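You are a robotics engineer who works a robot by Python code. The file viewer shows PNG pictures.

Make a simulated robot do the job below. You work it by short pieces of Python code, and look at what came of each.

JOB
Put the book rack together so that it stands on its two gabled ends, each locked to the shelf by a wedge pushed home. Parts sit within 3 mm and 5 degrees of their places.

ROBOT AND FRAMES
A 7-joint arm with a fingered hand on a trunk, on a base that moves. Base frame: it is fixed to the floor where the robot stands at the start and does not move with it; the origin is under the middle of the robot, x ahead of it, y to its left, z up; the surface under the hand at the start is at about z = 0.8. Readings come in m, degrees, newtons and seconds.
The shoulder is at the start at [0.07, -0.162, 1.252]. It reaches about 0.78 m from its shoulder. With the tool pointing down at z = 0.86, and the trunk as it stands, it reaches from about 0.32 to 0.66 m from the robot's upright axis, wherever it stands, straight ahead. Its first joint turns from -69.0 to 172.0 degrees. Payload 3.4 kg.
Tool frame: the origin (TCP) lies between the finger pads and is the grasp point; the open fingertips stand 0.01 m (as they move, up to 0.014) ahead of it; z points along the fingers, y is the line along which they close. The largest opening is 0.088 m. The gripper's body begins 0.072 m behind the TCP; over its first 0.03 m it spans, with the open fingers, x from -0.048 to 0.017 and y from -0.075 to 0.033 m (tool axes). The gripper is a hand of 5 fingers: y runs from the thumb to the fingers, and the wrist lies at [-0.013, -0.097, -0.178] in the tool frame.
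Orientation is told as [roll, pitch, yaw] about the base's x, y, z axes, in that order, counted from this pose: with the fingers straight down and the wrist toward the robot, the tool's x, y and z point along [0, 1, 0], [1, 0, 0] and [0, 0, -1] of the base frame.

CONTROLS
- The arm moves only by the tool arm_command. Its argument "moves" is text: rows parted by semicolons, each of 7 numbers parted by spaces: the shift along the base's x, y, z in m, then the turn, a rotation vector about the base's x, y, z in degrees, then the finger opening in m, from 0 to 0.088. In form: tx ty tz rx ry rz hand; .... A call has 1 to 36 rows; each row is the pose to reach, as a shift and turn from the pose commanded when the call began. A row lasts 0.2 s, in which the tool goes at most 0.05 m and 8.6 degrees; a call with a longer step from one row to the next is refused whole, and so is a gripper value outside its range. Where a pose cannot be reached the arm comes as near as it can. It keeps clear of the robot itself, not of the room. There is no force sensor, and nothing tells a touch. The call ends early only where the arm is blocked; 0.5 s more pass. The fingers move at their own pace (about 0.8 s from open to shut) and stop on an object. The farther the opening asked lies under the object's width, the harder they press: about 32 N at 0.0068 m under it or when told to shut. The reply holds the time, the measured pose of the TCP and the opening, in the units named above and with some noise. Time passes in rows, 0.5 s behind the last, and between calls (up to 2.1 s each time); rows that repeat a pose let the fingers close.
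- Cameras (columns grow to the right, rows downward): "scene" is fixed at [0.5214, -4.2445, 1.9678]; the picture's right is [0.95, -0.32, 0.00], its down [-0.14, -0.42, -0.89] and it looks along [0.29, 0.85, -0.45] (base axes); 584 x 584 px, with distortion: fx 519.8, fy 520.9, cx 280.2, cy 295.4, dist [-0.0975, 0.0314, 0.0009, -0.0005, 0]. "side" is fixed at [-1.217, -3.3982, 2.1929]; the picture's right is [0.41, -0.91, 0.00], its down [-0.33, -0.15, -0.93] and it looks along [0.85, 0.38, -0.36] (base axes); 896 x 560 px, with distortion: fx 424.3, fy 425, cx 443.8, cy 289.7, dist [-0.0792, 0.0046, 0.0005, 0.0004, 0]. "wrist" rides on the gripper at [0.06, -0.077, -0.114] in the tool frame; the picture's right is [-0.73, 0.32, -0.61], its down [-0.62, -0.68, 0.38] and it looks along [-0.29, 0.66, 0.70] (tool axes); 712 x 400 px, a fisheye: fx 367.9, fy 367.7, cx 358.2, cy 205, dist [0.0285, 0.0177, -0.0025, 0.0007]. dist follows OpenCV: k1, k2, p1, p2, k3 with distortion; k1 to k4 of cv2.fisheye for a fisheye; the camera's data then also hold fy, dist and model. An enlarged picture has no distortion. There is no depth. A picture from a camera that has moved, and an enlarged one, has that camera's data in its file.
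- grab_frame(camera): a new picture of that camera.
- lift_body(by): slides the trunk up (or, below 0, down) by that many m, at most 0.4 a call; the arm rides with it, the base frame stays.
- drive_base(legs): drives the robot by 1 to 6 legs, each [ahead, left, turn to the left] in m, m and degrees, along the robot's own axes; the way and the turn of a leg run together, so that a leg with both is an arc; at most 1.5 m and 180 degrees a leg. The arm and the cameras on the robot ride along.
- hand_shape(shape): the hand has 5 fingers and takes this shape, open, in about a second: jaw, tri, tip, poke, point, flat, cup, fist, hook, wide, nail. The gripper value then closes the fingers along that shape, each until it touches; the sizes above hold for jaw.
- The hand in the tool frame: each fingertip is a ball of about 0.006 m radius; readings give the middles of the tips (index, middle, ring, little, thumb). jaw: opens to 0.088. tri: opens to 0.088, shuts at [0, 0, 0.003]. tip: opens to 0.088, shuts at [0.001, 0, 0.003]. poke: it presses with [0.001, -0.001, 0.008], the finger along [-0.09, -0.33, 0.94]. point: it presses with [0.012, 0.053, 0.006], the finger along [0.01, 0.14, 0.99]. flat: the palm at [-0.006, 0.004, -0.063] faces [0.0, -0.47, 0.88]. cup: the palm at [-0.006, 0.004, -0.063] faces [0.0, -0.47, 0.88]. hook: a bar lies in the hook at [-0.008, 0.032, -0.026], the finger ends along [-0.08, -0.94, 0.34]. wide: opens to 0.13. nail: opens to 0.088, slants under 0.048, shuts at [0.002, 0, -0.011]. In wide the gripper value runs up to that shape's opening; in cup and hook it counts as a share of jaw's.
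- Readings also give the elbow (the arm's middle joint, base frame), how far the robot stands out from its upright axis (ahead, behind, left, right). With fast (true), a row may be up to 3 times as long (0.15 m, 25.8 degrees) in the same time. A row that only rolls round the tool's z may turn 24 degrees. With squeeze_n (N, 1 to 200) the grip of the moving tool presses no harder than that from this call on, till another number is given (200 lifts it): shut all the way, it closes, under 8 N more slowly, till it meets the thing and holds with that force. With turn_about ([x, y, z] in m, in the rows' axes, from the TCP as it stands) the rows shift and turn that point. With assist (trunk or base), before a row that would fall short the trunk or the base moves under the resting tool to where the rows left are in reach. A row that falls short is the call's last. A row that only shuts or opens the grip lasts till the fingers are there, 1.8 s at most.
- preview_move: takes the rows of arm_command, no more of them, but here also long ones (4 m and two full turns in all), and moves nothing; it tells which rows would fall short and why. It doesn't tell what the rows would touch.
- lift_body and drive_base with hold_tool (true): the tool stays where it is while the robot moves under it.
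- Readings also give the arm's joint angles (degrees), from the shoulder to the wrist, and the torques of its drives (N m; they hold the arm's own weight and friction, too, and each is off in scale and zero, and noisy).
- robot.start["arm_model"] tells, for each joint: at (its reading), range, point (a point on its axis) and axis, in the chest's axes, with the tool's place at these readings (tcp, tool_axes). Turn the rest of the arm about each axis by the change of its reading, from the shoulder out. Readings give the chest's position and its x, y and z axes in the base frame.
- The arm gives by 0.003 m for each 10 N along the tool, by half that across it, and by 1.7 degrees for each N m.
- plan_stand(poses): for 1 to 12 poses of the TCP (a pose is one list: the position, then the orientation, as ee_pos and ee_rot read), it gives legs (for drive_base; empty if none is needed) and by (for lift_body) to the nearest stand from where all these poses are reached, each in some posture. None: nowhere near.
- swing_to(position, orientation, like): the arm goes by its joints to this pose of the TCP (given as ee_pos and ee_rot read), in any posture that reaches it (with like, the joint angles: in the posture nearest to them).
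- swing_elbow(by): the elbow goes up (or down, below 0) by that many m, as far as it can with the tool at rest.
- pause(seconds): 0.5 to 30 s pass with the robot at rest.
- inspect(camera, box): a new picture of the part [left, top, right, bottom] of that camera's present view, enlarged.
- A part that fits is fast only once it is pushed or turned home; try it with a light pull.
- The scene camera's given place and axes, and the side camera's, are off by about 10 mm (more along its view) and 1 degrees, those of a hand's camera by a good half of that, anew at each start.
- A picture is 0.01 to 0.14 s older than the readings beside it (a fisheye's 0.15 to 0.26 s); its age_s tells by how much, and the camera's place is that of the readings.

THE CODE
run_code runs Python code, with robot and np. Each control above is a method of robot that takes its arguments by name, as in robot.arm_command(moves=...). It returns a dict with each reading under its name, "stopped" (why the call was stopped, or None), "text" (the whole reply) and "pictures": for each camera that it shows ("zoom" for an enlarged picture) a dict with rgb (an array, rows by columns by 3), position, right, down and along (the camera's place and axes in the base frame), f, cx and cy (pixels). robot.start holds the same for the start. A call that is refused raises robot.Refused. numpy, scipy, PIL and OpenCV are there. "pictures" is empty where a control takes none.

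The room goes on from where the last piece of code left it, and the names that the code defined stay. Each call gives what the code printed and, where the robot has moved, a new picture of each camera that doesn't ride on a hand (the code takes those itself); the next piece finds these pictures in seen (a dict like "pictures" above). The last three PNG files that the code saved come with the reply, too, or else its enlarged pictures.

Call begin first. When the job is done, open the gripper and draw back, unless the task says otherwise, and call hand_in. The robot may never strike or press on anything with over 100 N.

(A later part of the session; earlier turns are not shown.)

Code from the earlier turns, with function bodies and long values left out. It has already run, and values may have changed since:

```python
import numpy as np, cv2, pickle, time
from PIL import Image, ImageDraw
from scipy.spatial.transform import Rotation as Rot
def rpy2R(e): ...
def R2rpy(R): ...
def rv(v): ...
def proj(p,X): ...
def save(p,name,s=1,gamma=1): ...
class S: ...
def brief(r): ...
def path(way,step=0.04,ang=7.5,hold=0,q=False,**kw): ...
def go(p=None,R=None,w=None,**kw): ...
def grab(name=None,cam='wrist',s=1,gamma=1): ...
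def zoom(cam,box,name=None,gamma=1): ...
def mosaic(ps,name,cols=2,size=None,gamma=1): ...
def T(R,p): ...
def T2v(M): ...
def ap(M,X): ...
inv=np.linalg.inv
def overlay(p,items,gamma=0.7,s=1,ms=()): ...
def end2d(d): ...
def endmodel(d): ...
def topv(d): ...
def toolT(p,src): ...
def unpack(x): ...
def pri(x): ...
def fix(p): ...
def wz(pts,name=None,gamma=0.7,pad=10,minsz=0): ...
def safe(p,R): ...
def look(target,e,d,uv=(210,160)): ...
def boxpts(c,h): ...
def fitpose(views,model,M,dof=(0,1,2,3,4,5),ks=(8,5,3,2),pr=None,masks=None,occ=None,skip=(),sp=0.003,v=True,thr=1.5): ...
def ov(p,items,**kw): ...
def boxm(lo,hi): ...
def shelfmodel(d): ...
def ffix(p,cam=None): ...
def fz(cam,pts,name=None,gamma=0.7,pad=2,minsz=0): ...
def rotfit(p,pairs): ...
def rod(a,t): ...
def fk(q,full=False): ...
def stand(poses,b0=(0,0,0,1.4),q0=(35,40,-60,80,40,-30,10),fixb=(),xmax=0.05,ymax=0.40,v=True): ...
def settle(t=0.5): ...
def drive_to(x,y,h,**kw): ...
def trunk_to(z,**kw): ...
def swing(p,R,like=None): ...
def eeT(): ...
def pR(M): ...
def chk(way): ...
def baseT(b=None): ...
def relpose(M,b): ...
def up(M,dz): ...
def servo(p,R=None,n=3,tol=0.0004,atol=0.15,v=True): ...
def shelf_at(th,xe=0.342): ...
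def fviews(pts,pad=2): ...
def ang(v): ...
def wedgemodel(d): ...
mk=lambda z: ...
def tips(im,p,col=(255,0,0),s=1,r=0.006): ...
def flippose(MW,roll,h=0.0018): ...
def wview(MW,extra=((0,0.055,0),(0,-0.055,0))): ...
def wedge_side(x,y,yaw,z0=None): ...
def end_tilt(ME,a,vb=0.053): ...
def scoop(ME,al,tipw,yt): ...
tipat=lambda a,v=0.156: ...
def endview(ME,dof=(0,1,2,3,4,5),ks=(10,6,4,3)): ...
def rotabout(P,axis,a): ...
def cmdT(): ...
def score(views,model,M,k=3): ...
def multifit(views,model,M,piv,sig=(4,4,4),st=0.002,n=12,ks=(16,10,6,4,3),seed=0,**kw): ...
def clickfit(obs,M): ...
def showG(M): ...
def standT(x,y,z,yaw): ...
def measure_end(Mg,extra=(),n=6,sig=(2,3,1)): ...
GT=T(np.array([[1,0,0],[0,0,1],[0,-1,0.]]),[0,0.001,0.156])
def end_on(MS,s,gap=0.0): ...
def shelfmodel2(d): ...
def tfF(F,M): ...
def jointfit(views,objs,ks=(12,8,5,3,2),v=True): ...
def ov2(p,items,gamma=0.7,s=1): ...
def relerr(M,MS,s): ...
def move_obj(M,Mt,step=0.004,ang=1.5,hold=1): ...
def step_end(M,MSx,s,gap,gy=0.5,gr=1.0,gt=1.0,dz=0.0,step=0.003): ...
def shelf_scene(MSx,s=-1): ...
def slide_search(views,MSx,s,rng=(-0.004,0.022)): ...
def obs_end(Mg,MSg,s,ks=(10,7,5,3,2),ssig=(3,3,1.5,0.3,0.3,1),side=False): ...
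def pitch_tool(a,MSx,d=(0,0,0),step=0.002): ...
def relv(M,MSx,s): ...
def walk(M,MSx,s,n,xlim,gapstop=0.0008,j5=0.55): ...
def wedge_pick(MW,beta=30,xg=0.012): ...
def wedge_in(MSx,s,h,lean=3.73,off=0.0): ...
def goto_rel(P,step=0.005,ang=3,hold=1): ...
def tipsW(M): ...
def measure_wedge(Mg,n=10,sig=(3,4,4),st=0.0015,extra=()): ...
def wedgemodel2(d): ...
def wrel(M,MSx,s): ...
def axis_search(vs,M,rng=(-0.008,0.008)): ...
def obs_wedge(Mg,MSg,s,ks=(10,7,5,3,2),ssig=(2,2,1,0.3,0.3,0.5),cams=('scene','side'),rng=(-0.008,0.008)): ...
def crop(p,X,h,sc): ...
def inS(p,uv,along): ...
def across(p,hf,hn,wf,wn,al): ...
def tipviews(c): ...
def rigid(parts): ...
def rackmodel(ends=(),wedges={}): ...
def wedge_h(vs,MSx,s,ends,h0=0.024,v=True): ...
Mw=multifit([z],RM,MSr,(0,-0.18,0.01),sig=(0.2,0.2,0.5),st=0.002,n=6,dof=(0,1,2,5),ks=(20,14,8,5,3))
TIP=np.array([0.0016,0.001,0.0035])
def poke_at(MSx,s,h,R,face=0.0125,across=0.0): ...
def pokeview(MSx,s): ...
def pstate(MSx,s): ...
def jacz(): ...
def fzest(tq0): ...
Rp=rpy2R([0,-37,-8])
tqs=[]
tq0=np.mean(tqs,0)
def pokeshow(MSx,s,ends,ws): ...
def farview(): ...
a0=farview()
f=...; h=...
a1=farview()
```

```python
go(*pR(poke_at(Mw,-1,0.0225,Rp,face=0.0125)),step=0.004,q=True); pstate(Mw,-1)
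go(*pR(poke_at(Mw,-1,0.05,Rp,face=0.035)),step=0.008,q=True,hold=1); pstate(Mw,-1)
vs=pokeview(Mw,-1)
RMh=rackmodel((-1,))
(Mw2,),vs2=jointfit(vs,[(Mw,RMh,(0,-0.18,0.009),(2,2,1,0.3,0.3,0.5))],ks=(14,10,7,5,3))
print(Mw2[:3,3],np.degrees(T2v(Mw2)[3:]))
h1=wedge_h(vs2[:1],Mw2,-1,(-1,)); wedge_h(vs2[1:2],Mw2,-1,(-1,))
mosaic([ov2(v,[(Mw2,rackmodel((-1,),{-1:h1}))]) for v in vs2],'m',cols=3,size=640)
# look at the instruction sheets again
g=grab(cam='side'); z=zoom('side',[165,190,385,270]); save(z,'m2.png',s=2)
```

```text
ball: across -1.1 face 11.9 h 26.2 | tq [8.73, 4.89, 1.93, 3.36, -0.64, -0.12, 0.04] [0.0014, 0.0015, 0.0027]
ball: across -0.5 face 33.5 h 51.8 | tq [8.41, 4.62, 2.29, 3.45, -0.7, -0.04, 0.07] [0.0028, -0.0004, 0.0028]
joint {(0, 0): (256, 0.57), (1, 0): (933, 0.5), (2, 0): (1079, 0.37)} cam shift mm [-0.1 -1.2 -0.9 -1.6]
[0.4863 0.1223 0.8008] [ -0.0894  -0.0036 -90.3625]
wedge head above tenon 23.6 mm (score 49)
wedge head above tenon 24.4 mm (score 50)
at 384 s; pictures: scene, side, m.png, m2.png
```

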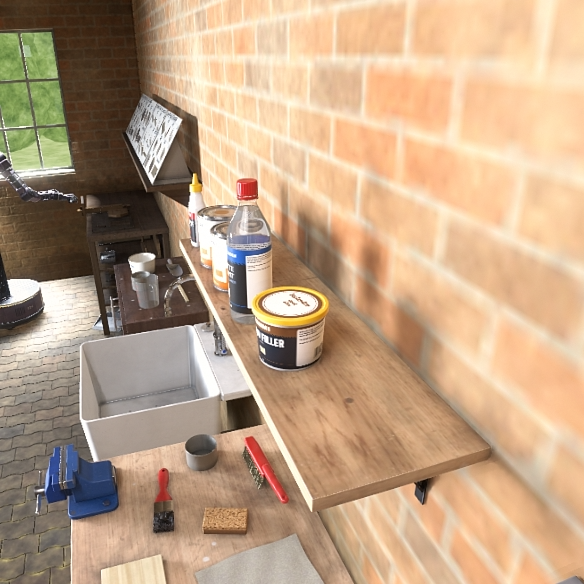

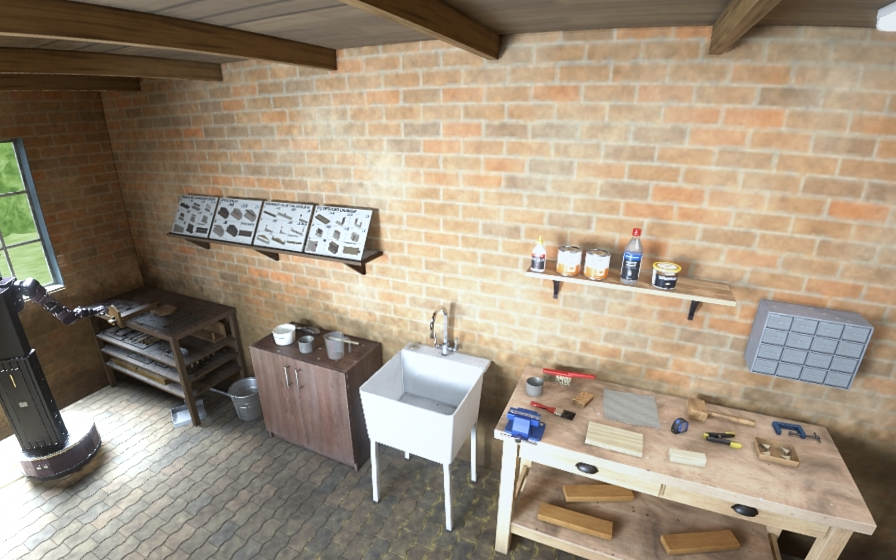

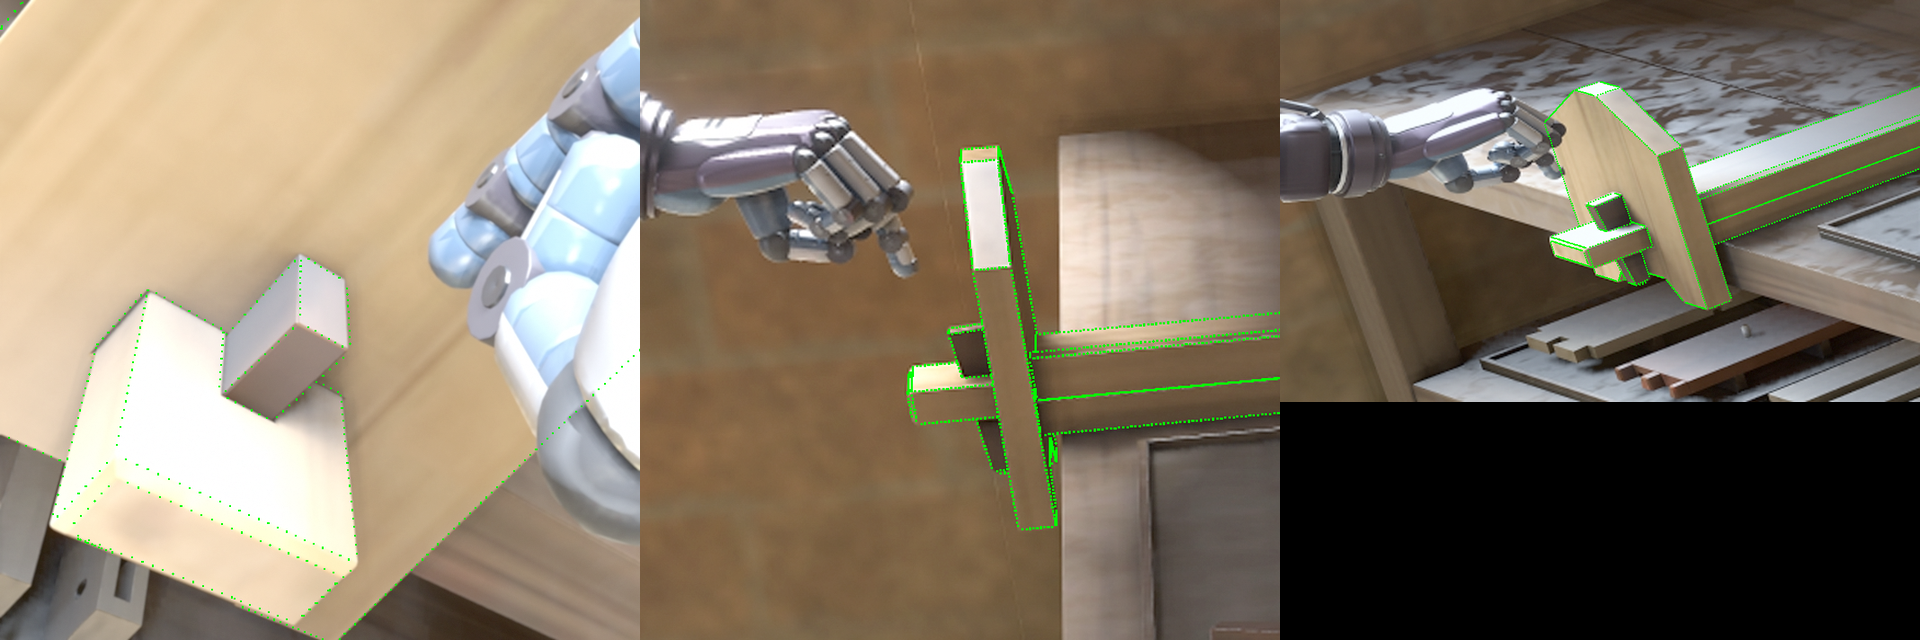

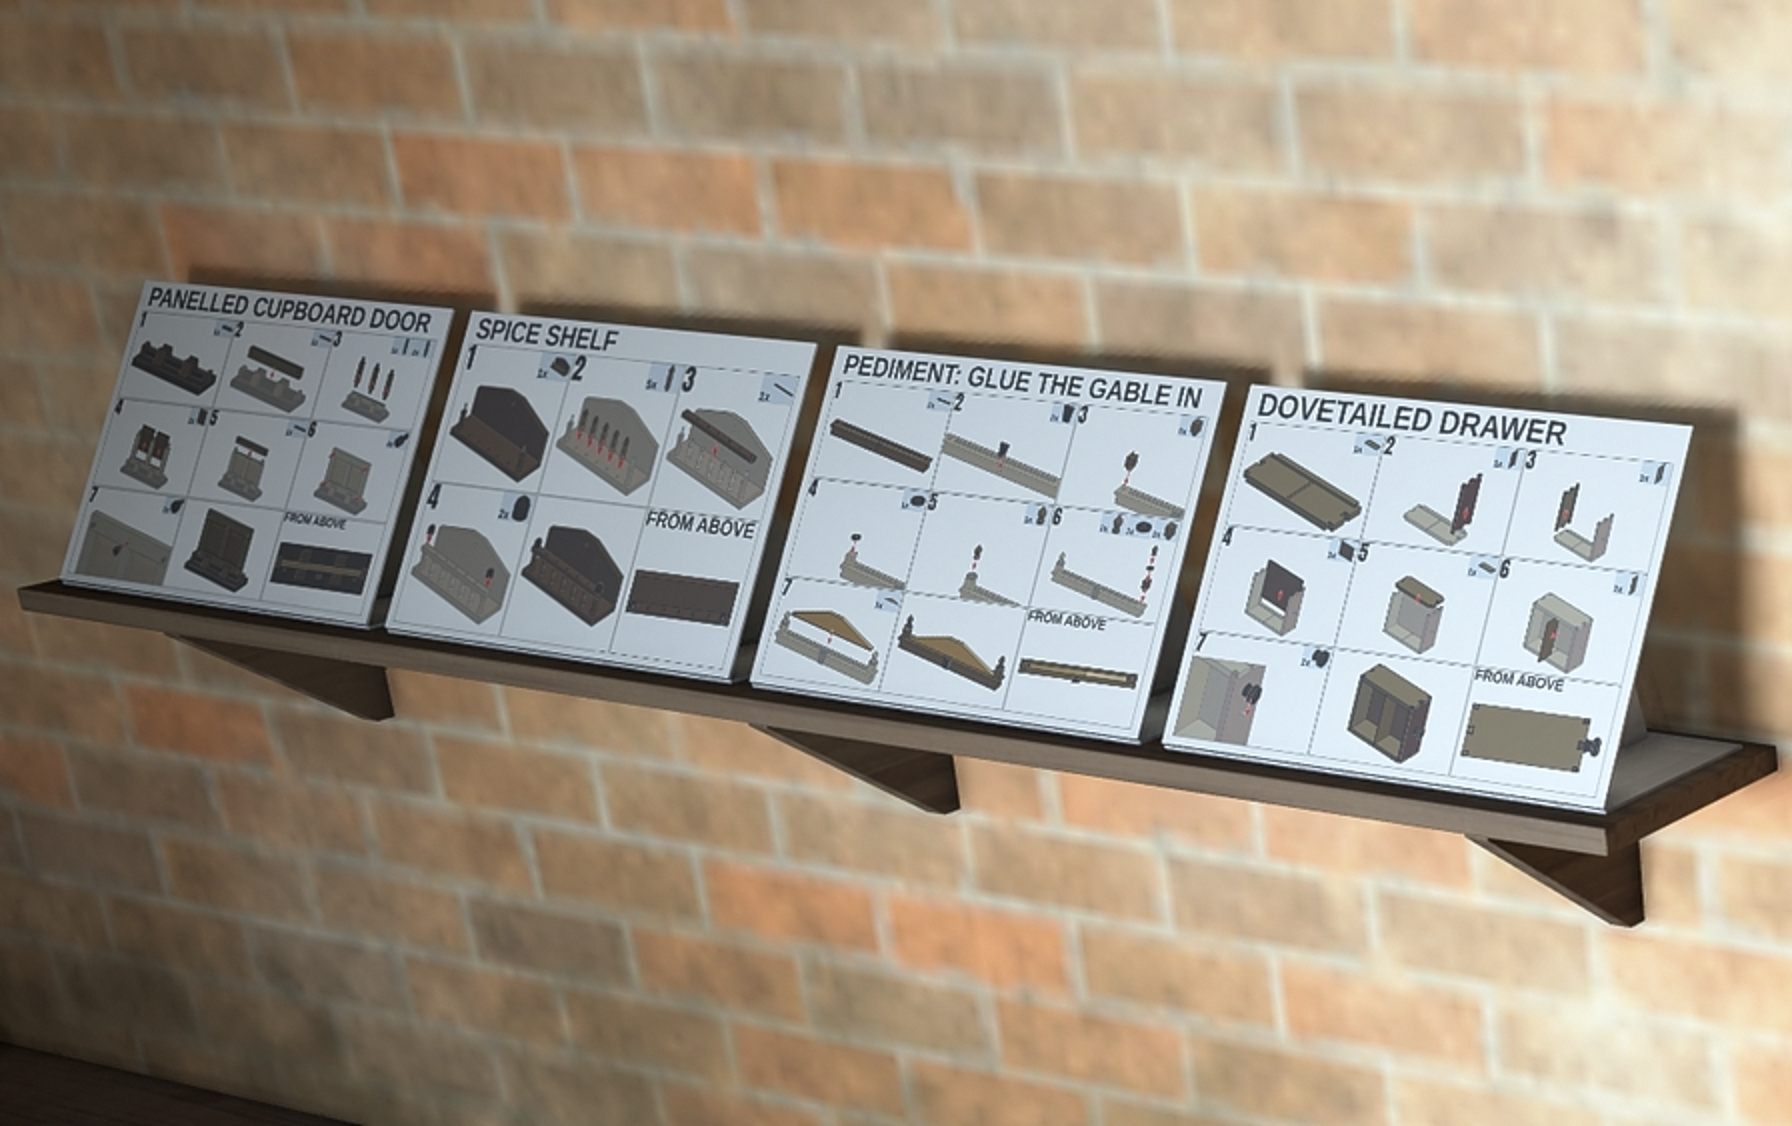

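```python
MA=Mw2.copy(); MA[2,3]=0.801; MA[:3,:3]=rv([0,0,-90.5])
print(GT, R2rpy((end_on(MA,-1)@inv(GT))[:3,:3]), (end_on(MA,-1)@inv(GT))[:3,3])
TIPE=np.array([0,0.212,0.0005])   # lower edge of the free tenon's tip
def sub_at(tip,yaw,tilt):
    """shelf pose: free tip edge on the table at tip(x,y); yaw = heading of the shelf's +y; first end raised by tilt"""
    R=rv([0,0,yaw-90])@rv([-tilt,0,0]); return T(R,np.array([tip[0],tip[1],0.801])-R@TIPE)
tip0=ap(MA,TIPE); print(tip0)
for t in (0,7.2,8.5,9): print(t,ap(end_on(sub_at(tip0,-0.5,t),-1),[[0,0,0.009],[0,0,-0.009],[0,0.156,0]]))
def gable_grasp(ME,flip,v=0.152):
    u,vv,n=ME[:3,:3].T; y=n if flip else -n; z=-vv; R=np.c_[np.cross(y,z),y,z]
    return T(R,ap(ME,[0,v,0])-R@[-0.001,0,0])
wp=[(tip0[:2],-0.5,0),(tip0[:2],-0.5,9),(tip0[:2],-30,9),((0.63,0.16),-30,9),((0.63,0.16),-60,9),((0.63,0.16),-85,9)]
for flip in (0,1):
    poses=[pR(gable_grasp(end_on(sub_at(*w),-1),flip)) for w in wp]
    print([ (np.round(p,3).tolist(),np.round(R2rpy(R)).tolist()) for p,R in poses])
    for b0,q0 in [((0,0.1,60,1.42),(35,40,-60,80,40,-30,10)),((0,0.3,0,1.42),(35,40,-60,80,40,-30,10)),((-0.1,0.4,-20,1.42),(10,40,-20,80,-40,-50,80))]:
        stand(poses,b0,q0)
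```

```text
[[ 1.     0.     0.     0.   ]
 [ 0.     0.     1.     0.001]
 [ 0.    -1.     0.     0.156]
 [ 0.     0.     0.     1.   ]] [  0.    0.  179.5] [0.3283 0.1237 0.9118]
[0.6983 0.1204 0.8015]
0 [[0.3183 0.1237 0.7553]
 [0.3363 0.1236 0.7553]
 [0.3273 0.1237 0.9113]]
7.2 [[0.3156 0.1238 0.8033]
 [0.3334 0.1236 0.801 ]
 [0.3441 0.1235 0.9569]]
8.5 [[0.3157 0.1238 0.812 ]
 [0.3335 0.1236 0.8093]
 [0.3477 0.1235 0.9649]]
9 [[0.3158 0.1238 0.8153]
 [0.3336 0.1236 0.8125]
 [0.3491 0.1235 0.968 ]]
[([0.327, 0.125, 0.907], [0.0, 0.0, -1.0]), ([0.349, 0.124, 0.964], [0.0, 9.0, -1.0]), ([0.396, 0.296, 0.964], [0.0, 9.0, -30.0]), ([0.328, 0.336, 0.964], [0.0, 9.0, -30.0]), ([0.456, 0.463, 0.964], [0.0, 9.0, -60.0]), ([0.601, 0.509, 0.964], [-0.0, 9.0, -85.0])]
base [ -0.058   0.405 132.615   1.445] cost 1187.38 margin [ -5.   2. -20. -38.  26.  19.  75.]
[[-57. -17.  43.  12.  16.  36.  81.]
 [-71. -15.  25.  26.  14.  32.  97.]
 [-67. -21.  64.  68.  49. -32.  61.]
 [-41. -19. 114.  52.  53. -42.  10.]
 [-62.  36. 167. -36. 107.  28. -64.]
 [-46.  40. 160.  10. 138.  62. -83.]]
base [-0.101  0.401 77.93   1.098] cost 54.32 margin [ 42. -22. -10.  -4.  36.   2.  43.]
[[  27.  143. -157.  114.   91.   49.   42.]
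 [  19.  148. -146.  106.   63.   41.   73.]
 [  -4.  156. -105.  130.   91.    7.   97.]
 [  23.  169.  -92.  148.   72.  -29.  113.]
 [   6.  142.  -56.  114.  109.  -57.  129.]
 [ -24.  124.  -34.   59.  128.  -79.  121.]]
base [ 0.006  0.4   57.36   1.431] cost 51.55 margin [-23.  23. 100.  13. 117. -21.  51.]
[[ -71.   12.   24.   93.  -43.   -9.  106.]
 [ -89.   36.   17.  106.  -29.  -22.  121.]
 [ -57.   32.   16.  124.    3.  -73.  103.]
 [ -50.    5.   15.  131.  -13.  -79.   84.]
 [  -3.   -0.   25.  106.  -28. -102.   86.]
 [  34.    7.   47.   58.  -47.  -92.   99.]]
[([0.327, 0.123, 0.907], [0.0, 0.0, 180.0]), ([0.349, 0.122, 0.964], [0.0, -9.0, 180.0]), ([0.395, 0.294, 0.964], [0.0, -9.0, 150.0]), ([0.327, 0.334, 0.964], [0.0, -9.0, 150.0]), ([0.454, 0.462, 0.964], [0.0, -9.0, 120.0]), ([0.599, 0.508, 0.964], [0.0, -9.0, 95.0])]
base [ 0.052  0.165 77.95   1.322] cost 18.54 margin [ 12.  33.  76.  15.  55.  42. 118.]
[[-25.  96. -71. 125.  -0.   8. -12.]
 [-36. 108. -66. 123.  13.  29. -23.]
 [-41. 113. -41. 117.  37.  35.  -2.]
 [-54. 114. -21. 129.  64.  20. -23.]
 [-28.  77.  -3. 105. 109. -27. -54.]
 [ -3.  66.  -5.  77.  99. -39. -45.]]
base [ 0.052  0.165 77.941  1.322] cost 18.55 margin [ 12.  33.  75.  15.  55.  42. 118.]
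[[-25.  96. -72. 125.  -0.   8. -12.]
 [-36. 108. -66. 123.  13.  29. -23.]
 [-41. 113. -41. 117.  37.  35.  -2.]
 [-54. 114. -21. 129.  64.  20. -23.]
 [-28.  77.  -3. 105. 109. -27. -54.]
 [ -3.  66.  -5.  77.  99. -39. -45.]]
base [  0.06    0.026 108.494   1.43 ] cost 1346.9 margin [ -3.  25. -23.  39.  82. -40. -58.]
[[  40.   36.  170.   98.  -74.  -81.  124.]
 [  39.   35.  157.   98.  -82.  -99.  127.]
 [  40.   25.  134.   87.  -43. -121.  182.]
 [  17.    2.   93.   86.   12. -117.  230.]
 [ -69.   86.    3.   94.  -75.  -24.  154.]
 [ -17.   59.    7.   41.  -50.   31.  103.]]
at 384 s; pictures: none, as the robot has not moved
```

```python
wp=[(tip0[:2],-0.5,0),(tip0[:2],-0.5,9),(tip0[:2],-20,9),(tip0[:2],-40,9),(tip0[:2],-60,9),(tip0[:2],-80,9)]
poses=[pR(gable_grasp(end_on(sub_at(*w),-1),1)) for w in wp]
print([ (np.round(p,3).tolist(),np.round(R2rpy(R)).tolist()) for p,R in poses])
for b0 in [(0.02,0.0,80,1.42),(0.03,0.05,80,1.42),(0.0,0.08,75,1.42),(0.03,-0.03,80,1.36)]:
    b,Q=stand(poses,b0,(-20,80,-50,100,20,10,0),fixb=(0,1))
    for q in Q[[0,2,5]]:
        pp,RR,pts,_=fk(q,True); print('   elbow',np.round(ap(baseT(b),pts[3]),2),'wrist',np.round(ap(baseT(b),pts[5]),2))
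```

```text
[([0.327, 0.123, 0.907], [0.0, 0.0, 180.0]), ([0.349, 0.122, 0.964], [0.0, -9.0, 180.0]), ([0.369, 0.239, 0.964], [0.0, -9.0, 160.0]), ([0.43, 0.345, 0.964], [0.0, -9.0, 140.0]), ([0.523, 0.423, 0.964], [0.0, -9.0, 120.0]), ([0.637, 0.465, 0.964], [0.0, -9.0, 100.0])]
base [ 0.02   0.    91.305  1.213] cost 6.9 margin [ 90.  21.  57.  11. 122.  25.  63.]
[[ 24. 118. -90. 133. -38.  30.  50.]
 [ 32. 126. -90. 126. -26.  53.  41.]
 [ 33. 116. -78. 116. -19.  47.  63.]
 [ 35. 105. -69.  98. -22.  44.  85.]
 [ 47.  92. -68.  72. -34.  48. 104.]
 [ 61.  75. -71.  32. -42.  56. 109.]]
   elbow [0.46 0.03 1.32] wrist [0.42 0.13 1.09]
   elbow [0.47 0.02 1.31] wrist [0.49 0.21 1.12]
   elbow [0.47 0.18 1.17] wrist [0.67 0.34 1.12]
base [ 0.03   0.05  87.276  1.293] cost 3.44 margin [ 71.  35.  54.  18. 136.  34.  73.]
[[  5. 103. -86. 126. -28.  16.  31.]
 [ 16. 112. -93. 122. -19.  38.  23.]
 [ 21. 107. -81. 115. -12.  36.  44.]
 [ 24.  99. -71. 100. -13.  35.  67.]
 [ 34.  88. -70.  76. -20.  38.  87.]
 [ 45.  74. -70.  40. -28.  47.  99.]]
   elbow [0.5  0.1  1.33] wrist [0.42 0.13 1.09]
   elbow [0.5  0.08 1.35] wrist [0.49 0.21 1.12]
   elbow [0.49 0.18 1.22] wrist [0.67 0.34 1.13]
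base [ 0.     0.08  84.313  1.254] cost 4.76 margin [ 79.  27.  53.  17. 130.  27.  72.]
[[ 13. 112. -93. 127. -29.  26.  28.]
 [ 21. 120. -94. 121. -23.  49.  24.]
 [ 25. 113. -81. 115. -15.  45.  46.]
 [ 28. 103. -71.  99. -15.  43.  69.]
 [ 39.  91. -69.  75. -25.  46.  91.]
 [ 53.  75. -70.  36. -34.  54. 100.]]
   elbow [0.46 0.08 1.34] wrist [0.42 0.13 1.09]
   elbow [0.46 0.07 1.34] wrist [0.49 0.21 1.12]
   elbow [0.46 0.19 1.2 ] wrist [0.67 0.34 1.13]
base [ 0.03  -0.03  93.91   1.195] cost 8.18 margin [ 94.  20.  59.  10. 118.  23.  60.]
[[ 28. 120. -88. 134. -40.  33.  58.]
 [ 36. 127. -88. 127. -27.  55.  49.]
 [ 37. 117. -76. 116. -21.  47.  70.]
 [ 38. 105. -67.  97. -25.  45.  91.]
 [ 51.  92. -68.  70. -38.  49. 109.]
 [ 66.  75. -72.  29. -46.  58. 112.]]
   elbow [0.47 0.01 1.31] wrist [0.42 0.13 1.09]
   elbow [0.48 0.01 1.29] wrist [0.49 0.21 1.12]
   elbow [0.47 0.17 1.16] wrist [0.66 0.34 1.12]
at 384 s; pictures: none, as the robot has not moved
```

```python
go([0.17,0.10,0.98],rpy2R([0,-30,0]),q=True)
r=robot.hand_shape(shape='tri'); S.last=r; S.w=0.088; print(r['width'])
trunk_to(1.38)
B1=(0.03,0.05,84,1.38)
G0=gable_grasp(end_on(MA,-1),1)
b,Q=stand([pR(up(G0,0.10))]+poses,B1,(-5,80,-60,110,0,20,20),fixb=(0,1,2,3))
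P=relpose(up(G0,0.10),B1); print(P[:3,3],R2rpy(P[:3,:3]))
print({k:v for k,v in S.last.items() if 'out' in k or 'stands' in k})
swing(*pR(P),like=Q[0])
```

```text
0.0809
base [ 0.031  0.05  84.     1.38 ] cost 16.81 margin [ 68.  43.  62.  15. 121.  31.  85.]
[[  2. 104. -79. 129. -41.  18.  45.]
 [  6.  86. -85. 110. -43.  18.  44.]
 [  8.  95. -85. 110. -22.  34.  25.]
 [ 12.  90. -74. 103. -18.  34.  45.]
 [ 20.  82. -68.  86. -19.  35.  65.]
 [ 30.  72. -65.  60. -24.  40.  80.]
 [ 42.  56. -61.  19. -31.  50.  87.]]
[-0.0927 -0.1276  1.007 ] [  0.    0.  140.7]
{'stands out': [0.489, 0.261, 0.261, 0.368]}
t 392.5 pos [-0.0932, -0.1304, 1.008] rot [0.0, 0.0, 140.8] w 0.0857 stop None 
  q [-0.3, 105.9, -77.6, 129.8, -37.6, 17.5, 41.5] tq [0.69, 9.98, 1.22, 1.17, 0.16, 0.28, 0.0] elb [0.0111, -0.2682, 1.4319] base [-0.3699, 0.0021, 45.2] chest [-0.3701, 0.0055, 1.3738]
at 392 s; pictures: scene, side
```

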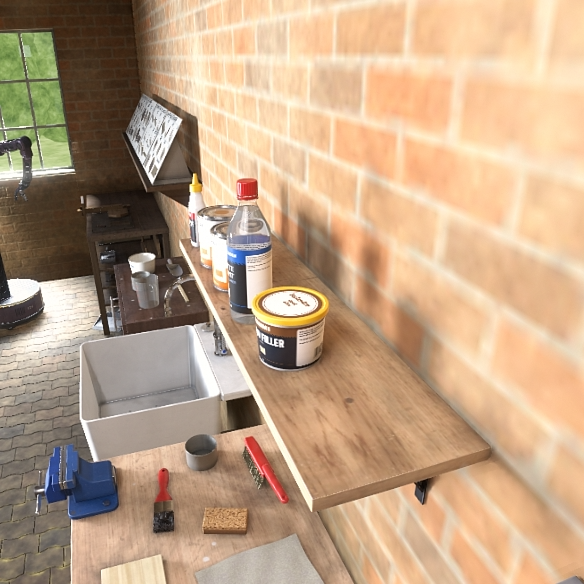

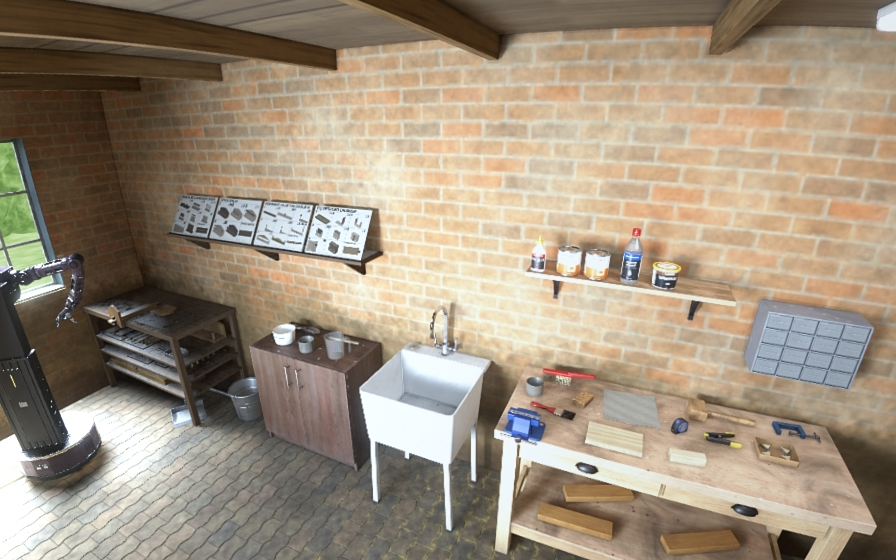

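```python
drive_to(-0.37,0.002,84)
drive_to(-0.10,0.04,84)
a=fz('scene',boxpts((0.15,0.08,0.95),(0.35,0.1,0.3)))
drive_to(0.025,0.055,84)
b=fz('scene',boxpts((0.15,0.08,0.95),(0.35,0.1,0.3)))
mosaic([a,b],'m',cols=2,size=800,gamma=0.7)
```

```text
t 395.9 pos [-0.0695, 0.0921, 1.0106] rot [0.3, 0.2, 175.2] w 0.0857 stop None 
  q [-1.7, 106.0, -76.1, 130.7, -38.8, 16.7, 43.3] tq [1.29, 9.82, 0.53, 1.1, 0.11, 0.28, 0.02] elb [0.0994, 0.0326, 1.4315] base [-0.3747, 0.0424, 79.7] chest [-0.3694, 0.0468, 1.3749]
t 399.3 pos [0.2008, 0.1115, 1.0076] rot [0.0, 0.0, 179.9] w 0.0857 stop None 
  q [-0.5, 106.0, -77.3, 129.7, -37.6, 17.6, 41.7] tq [0.62, 10.47, 1.02, 1.26, 0.09, 0.28, 0.01] elb [0.3721, 0.0709, 1.4348] base [-0.1048, 0.0412, 84.1] chest [-0.0967, 0.039, 1.3737]
t 401.9 pos [0.3286, 0.1252, 1.0068] rot [0.0, 0.0, 179.9] w 0.0857 stop None 
  q [-0.5, 106.0, -77.3, 129.7, -37.6, 17.6, 41.7] tq [0.86, 10.59, 0.92, 1.41, 0.09, 0.29, -0.01] elb [0.5004, 0.0837, 1.4324] base [0.0315, 0.0525, 84.6] chest [0.0297, 0.0555, 1.3744]
at 402 s; pictures: scene, side, m.png
```

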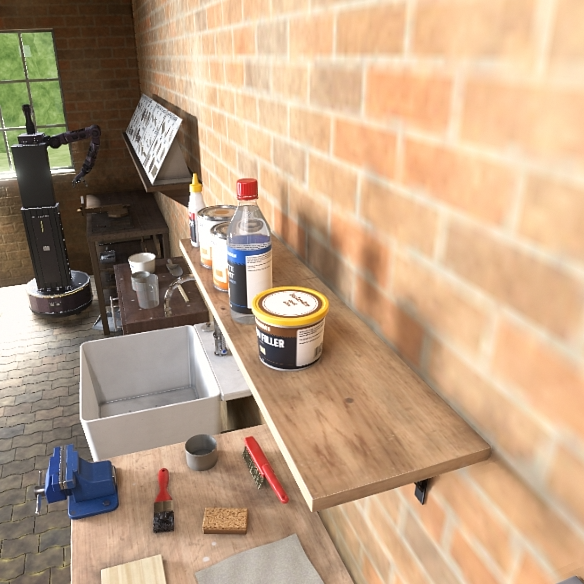

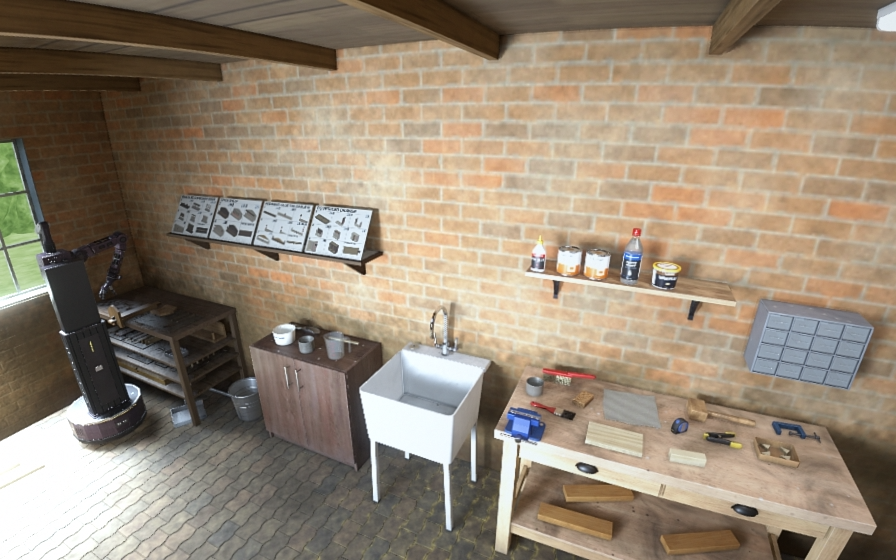

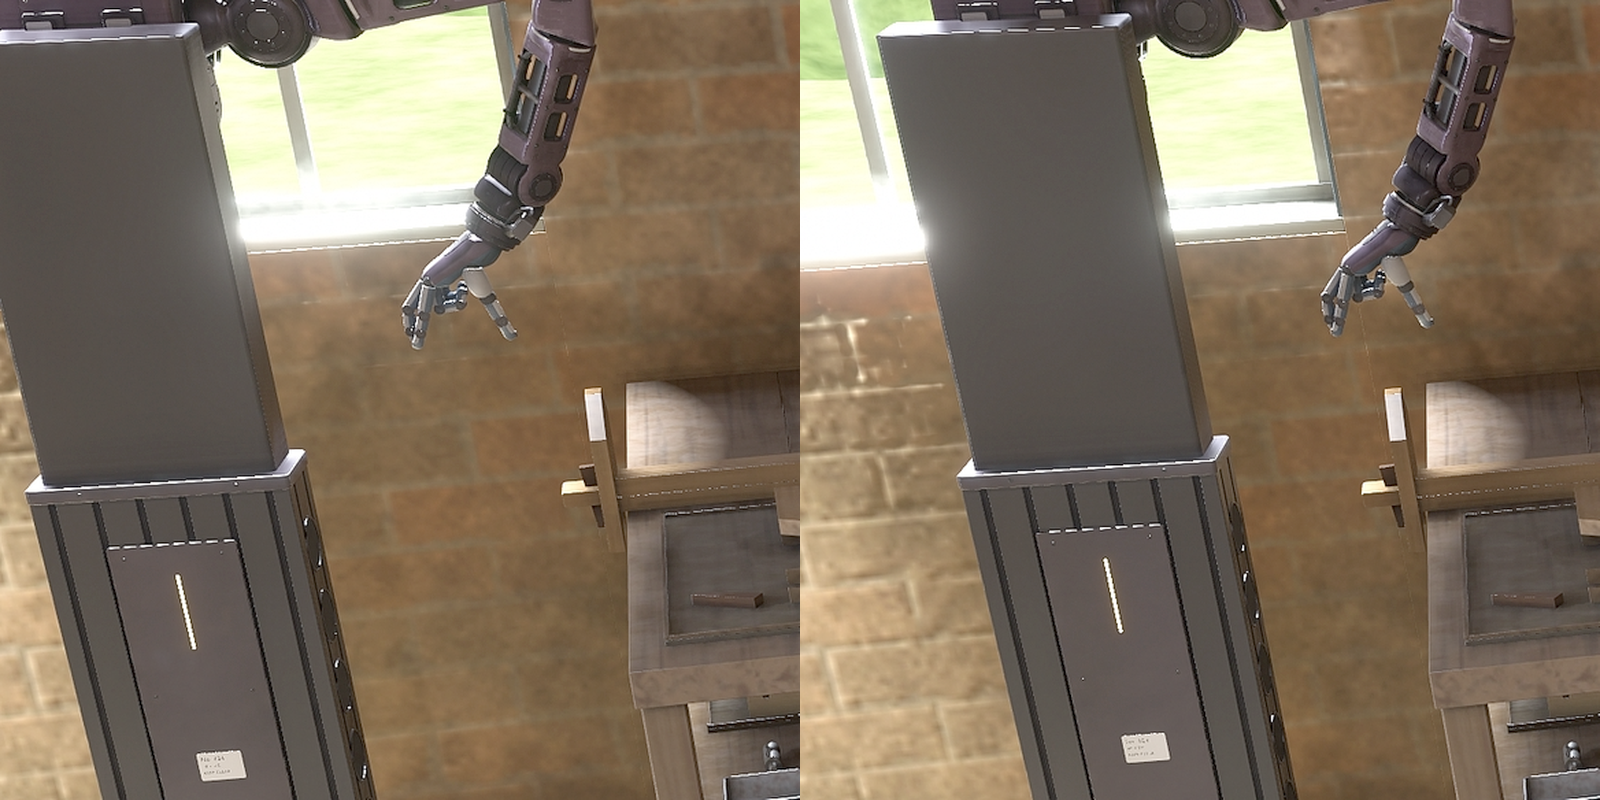

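```python
chk([pR(G0)]+poses[1:])
go(*pR(up(G0,0.05)),w=0.05,step=0.02,q=True)
go(*pR(G0),step=0.012,hold=1)
RM1=rackmodel((-1,),{-1:0.024})
def fitsub(Mg,model=None,s=-1,sig=(4,4,2,0.5,0.5,1),ks=(14,10,7,5,3),wrist=True,show=True,wpts=None):
    model=model or RM1; pts=ap(Mg,boxpts((0,0,0.04),(0.075,0.22,0.09)))
    vs=[fz('scene',pts),fz('side',pts)]
    if wrist: vs=[wz(ap(Mg,boxpts((0,s*0.15,0.03),(0.075,0.02,0.08))) if wpts is None else wpts,pad=4)]+vs
    (M,),vs=jointfit(vs,[(Mg,model,(0,0,0.009),sig)],ks=ks)
    e=Rot.from_matrix(M[:3,:3]).as_euler('ZXY',degrees=True); print('shelf',M[:3,3],'heading %.1f tilt %.1f roll %.1f'%(e[0]+90,-e[1],e[2]),'tip',ap(M,TIPE))
    if show: mosaic([ov2(v,[(M,model)]) for v in vs],'m',cols=len(vs),size=640 if wrist else 900)
    return M
MA2=fitsub(MA); G=showG(end_on(MA2,-1))
```

```text
would fall short: row 6 (row 6: the arm is stretched; short by 0.019 m and 3.0 degrees; the last pose is in reach with the trunk moved by -0.05 m; with assist the robot looks for a place from which the rows are in reach)
t 405.0 pos [0.3266, 0.1226, 0.9079] rot [0.0, -0.1, 179.4] w 0.0505 stop None 
  q [-4.1, 87.1, -75.7, 112.2, -43.5, 17.0, 43.7] tq [0.66, 9.86, 0.87, 1.7, 0.05, 0.25, 0.06] elb [0.5035, 0.0841, 1.3305] base [0.0315, 0.0525, 84.6] chest [0.0298, 0.0555, 1.3744]
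  err mm [-0.7087 -0.062   0.1   ] deg [ 0.001  0.1   -0.1  ]
joint {(0, 0): (398, 0.64), (1, 0): (1734, 0.56), (2, 0): (1656, 0.41)} cam shift mm [-1.1  2.3 -0.9  3. ]
shelf [0.4901 0.1192 0.8002] heading -0.5 tilt -0.1 roll -0.1 tip [0.7021 0.1172 0.801 ]
end in tool: rot [ 0.17  0.1  -0.05] tips [[6.0, 149.2, 35.3], [-10.2, 148.2, 35.3], [-22.3, 199.1, -1.9], [-32.3, 205.4, -2.7], [-1.4, 149.4, -27.2]]
at 405 s; pictures: scene, side, m.png
```

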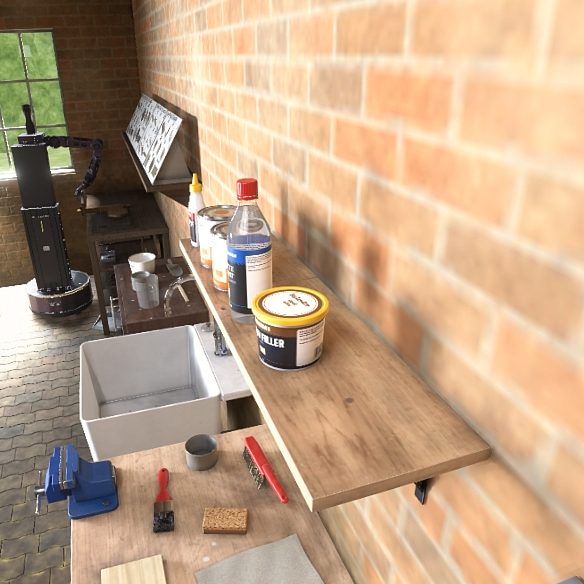

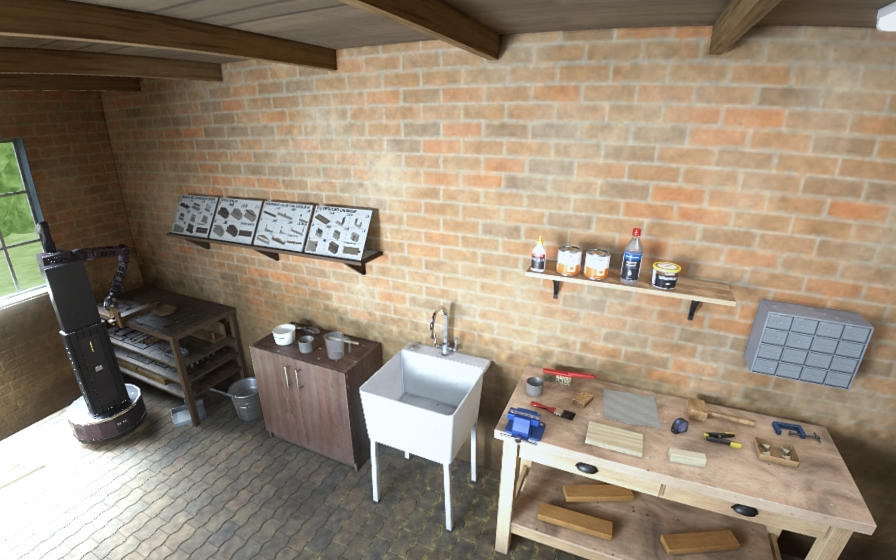

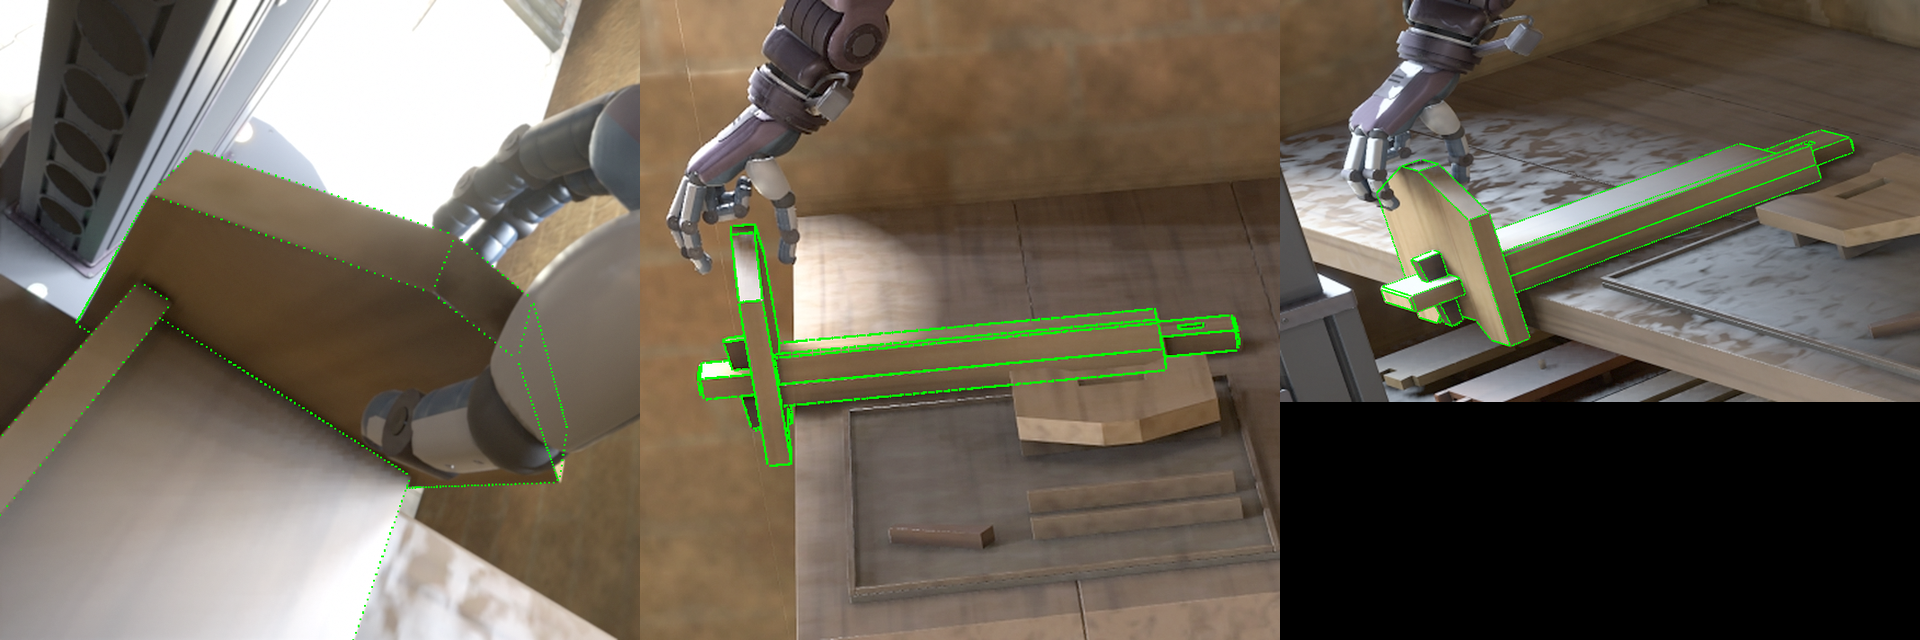

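```python
trunk_to(1.315,hold_tool=True); brief(S.last)
MA2=fitsub(MA2,show=False)
tip0=ap(MA2,TIPE)[:2]; hd0=-0.5
def gp(tip,yaw,tilt): return gable_grasp(end_on(sub_at(tip,yaw,tilt),-1),1)
G0=gp(tip0,hd0,0)
ok=chk([pR(gp(tip0,y,t)) for y,t in [(hd0,0),(hd0,9),(-20,9),(-40,9),(-60,9),(-80,9),(-80,7)]])
go(*pR(G0),step=0.004,q=True)
go(w=0.028,hold=1,q=True)
go(w=0.0,hold=2,squeeze_n=18); print(S.last['fingertips'])
G=showG(end_on(MA2,-1))
path([pR(gp(tip0,hd0,t))+(None,) for t in (1.2,2.4)],step=0.005,hold=1)
Mq=fitsub(sub_at(tip0,hd0,2.2),sig=(4,4,4,1,1,1)); G=showG(end_on(Mq,-1))
```

```text
t 407.2 pos [0.3263, 0.1238, 0.9069] rot [0.0, 0.0, 179.5] w 0.0505 stop None 
  q [-3.9, 97.8, -75.8, 123.2, -39.6, 15.8, 42.1] tq [1.1, 10.16, 0.75, 1.53, 0.13, 0.3, 0.0] elb [0.5065, 0.0863, 1.3309] base [0.0315, 0.0525, 84.6] chest [0.03, 0.0549, 1.3173]
joint {(0, 0): (397, 0.7), (1, 0): (1705, 0.59), (2, 0): (1649, 0.41)} cam shift mm [-1.7  1.6 -2.2  1.6]
shelf [0.4892 0.121  0.7991] heading -0.5 tilt -0.1 roll -0.1 tip [0.7012 0.119  0.7998]
every row is in reach
t 411.1 pos [0.3305, 0.1207, 0.9092] rot [0.0, -0.1, 179.5] w 0.0145 stop None 
  q [-2.7, 98.2, -77.4, 122.6, -36.8, 16.5, 38.9] tq [1.04, 10.48, 1.28, 1.79, 0.12, 0.36, 0.09] elb [0.5047, 0.0863, 1.3334] base [0.0315, 0.0525, 84.6] chest [0.0302, 0.0546, 1.3173]
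  err mm [ 0.3288 -0.5826  1.9   ] deg [0.0009 0.1    0.    ]
[[0.0071, 0.0145, 0.0025], [-0.0074, 0.0142, 0.0031], [-0.0217, -0.0054, -0.0502], [-0.0299, -0.0076, -0.055], [-0.0004, -0.0107, 0.0026]]
end in tool: rot [0.16 0.08 0.03] tips [[9.0, 153.0, 14.1], [-5.5, 152.4, 13.8], [-19.7, 205.7, -6.0], [-27.9, 210.5, -8.2], [1.5, 152.8, -11.1]]
t 413.2 pos [0.3342, 0.1197, 0.9234] rot [-0.2, -2.2, 179.6] w 0.0139 stop None 
  q [1.0, 100.8, -80.6, 122.7, -29.9, 20.5, 32.1] tq [1.31, 10.72, 1.3, 3.1, 0.37, 0.98, 0.03] elb [0.5037, 0.0817, 1.3491] base [0.0315, 0.0525, 84.6] chest [0.032, 0.0546, 1.3173]
  err mm [-0.7478 -1.5409  0.6574] deg [ 0.1983 -0.2016  0.092 ]
joint {(0, 0): (428, 0.61), (1, 0): (1710, 0.56), (2, 0): (1628, 0.37)} cam shift mm [-1.6  0.5 -1.6  0.9]
shelf [0.4887 0.1199 0.8088] heading -0.6 tilt 2.2 roll -0.2 tip [0.7005 0.1178 0.8012]
end in tool: rot [0.02 0.38 0.18] tips [[9.2, 151.3, 14.2], [-5.3, 150.8, 13.9], [-18.5, 209.1, -4.4], [-28.0, 213.1, -4.2], [1.7, 151.3, -11.0]]
at 413 s; pictures: scene, side, m.png
```

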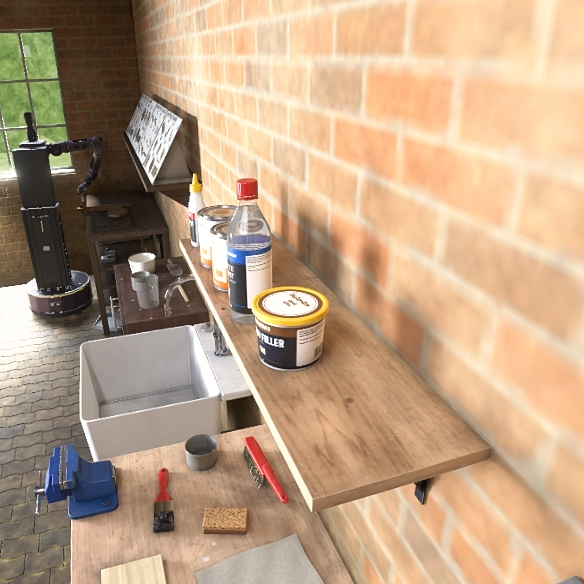

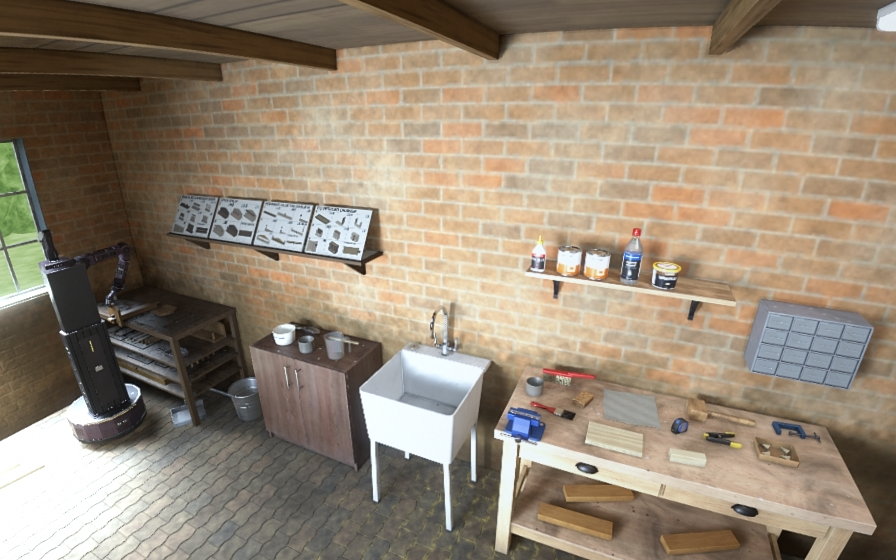

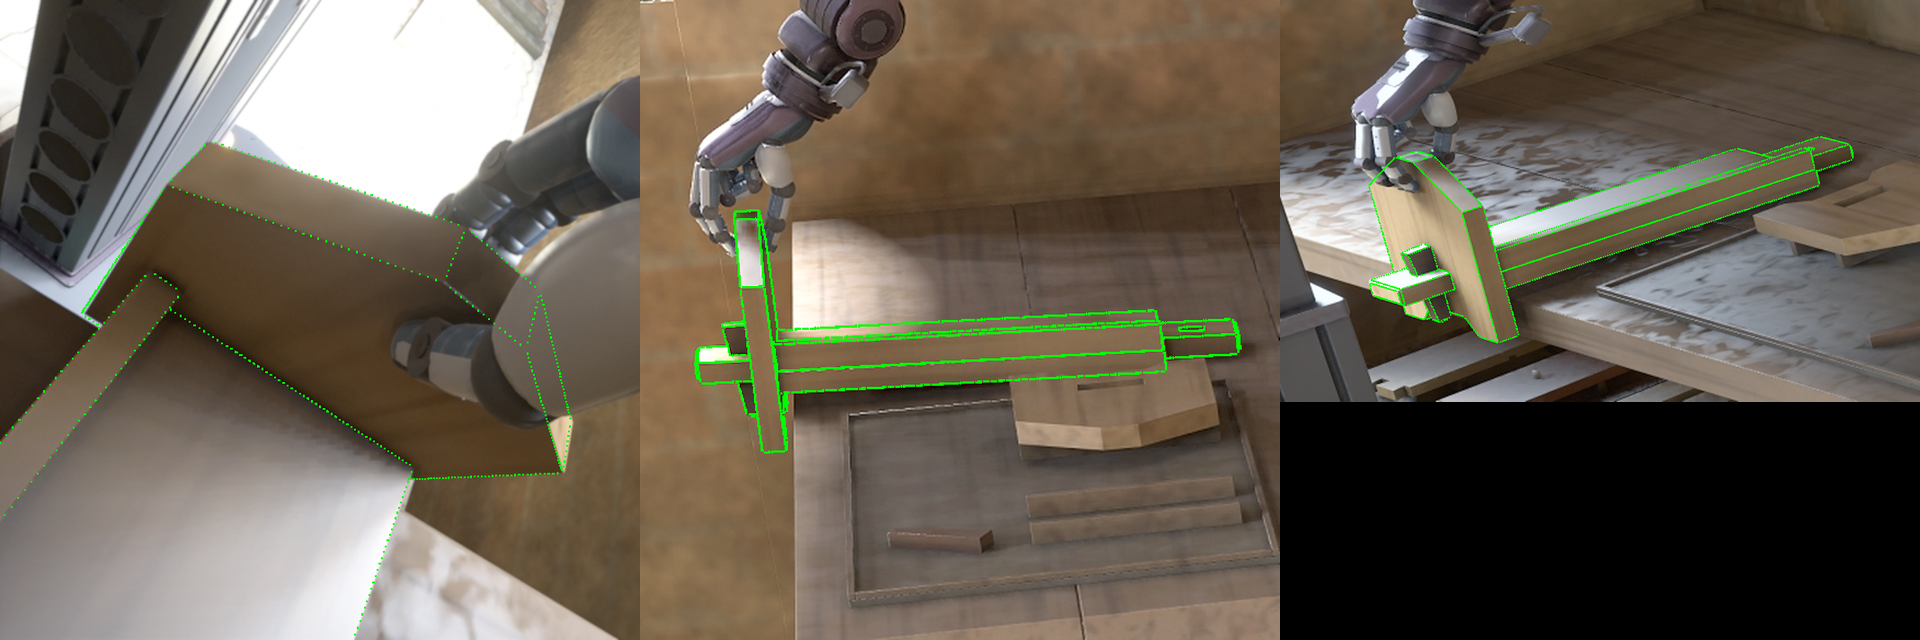

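```python
path([pR(gp(tip0,hd0,t))+(None,) for t in (4,6,8,9.7)],step=0.007,hold=0,q=True)
Mq=fitsub(sub_at(tip0,hd0,9.4),sig=(4,4,4,1,1,1),show=False); G=showG(end_on(Mq,-1))
feet=ap(end_on(Mq,-1),[[-0.075,0,-0.009],[0.075,0,-0.009]]); print(feet)
if feet[:,2].min()>0.809 and not S.bad:
    path([pR(gp(tip0,y,9.7))+(None,) for y in np.r_[-1.5,-3,np.arange(-5,-41,-2.5)]],step=0.02,hold=1)
    Mq=fitsub(sub_at(tip0,-40,9.3),sig=(4,4,4,1,1,1)); G=showG(end_on(Mq,-1)); print(ap(end_on(Mq,-1),[[-0.075,0,-0.009],[0.075,0,-0.009]]))
```

```text
joint {(0, 0): (424, 0.77), (1, 0): (1800, 0.54), (2, 0): (1591, 0.44)} cam shift mm [-1.4  1.2 -1.   1.3]
shelf [0.4904 0.1211 0.8359] heading -0.8 tilt 9.7 roll -0.1 tip [0.6994 0.118  0.8006]
end in tool: rot [-0.11  0.38  0.33] tips [[9.4, 151.4, 14.1], [-5.1, 150.9, 13.9], [-18.4, 209.2, -4.4], [-27.9, 213.2, -4.1], [1.8, 151.4, -11.1]]
[[0.336  0.1982 0.8164]
 [0.3339 0.0482 0.8168]]
t 419.2 pos [0.4348, 0.3423, 0.9676] rot [0.1, -9.8, 140.4] w 0.0139 stop None 
  q [10.3, 94.3, -57.2, 97.0, -14.6, 35.5, 65.8] tq [5.26, 14.33, 5.46, 0.43, 0.87, 0.5, 0.02] elb [0.5073, 0.0922, 1.3173] base [0.0315, 0.0525, 84.6] chest [0.0313, 0.0559, 1.3164]
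  err mm [ 0.6962  0.4687 -0.6898] deg [-0.0117  0.1399  0.4169]
joint {(0, 0): (432, 0.53), (1, 0): (1699, 0.37), (2, 0): (1759, 0.53)} cam shift mm [-0.6  0.8  0.4  1. ]
shelf [0.5423 0.2538 0.8343] heading -40.2 tilt 9.1 roll -0.1 tip [0.7021 0.1185 0.8013]
end in tool: rot [ 0.7  -0.1   0.64] tips [[9.4, 152.5, 14.0], [-5.1, 151.8, 13.9], [-19.0, 209.8, -5.1], [-28.5, 213.7, -4.8], [1.6, 152.0, -11.1]]
[[0.4722 0.4113 0.8133]
 [0.3753 0.2968 0.8135]]
at 419 s; pictures: scene, side, m.png
```

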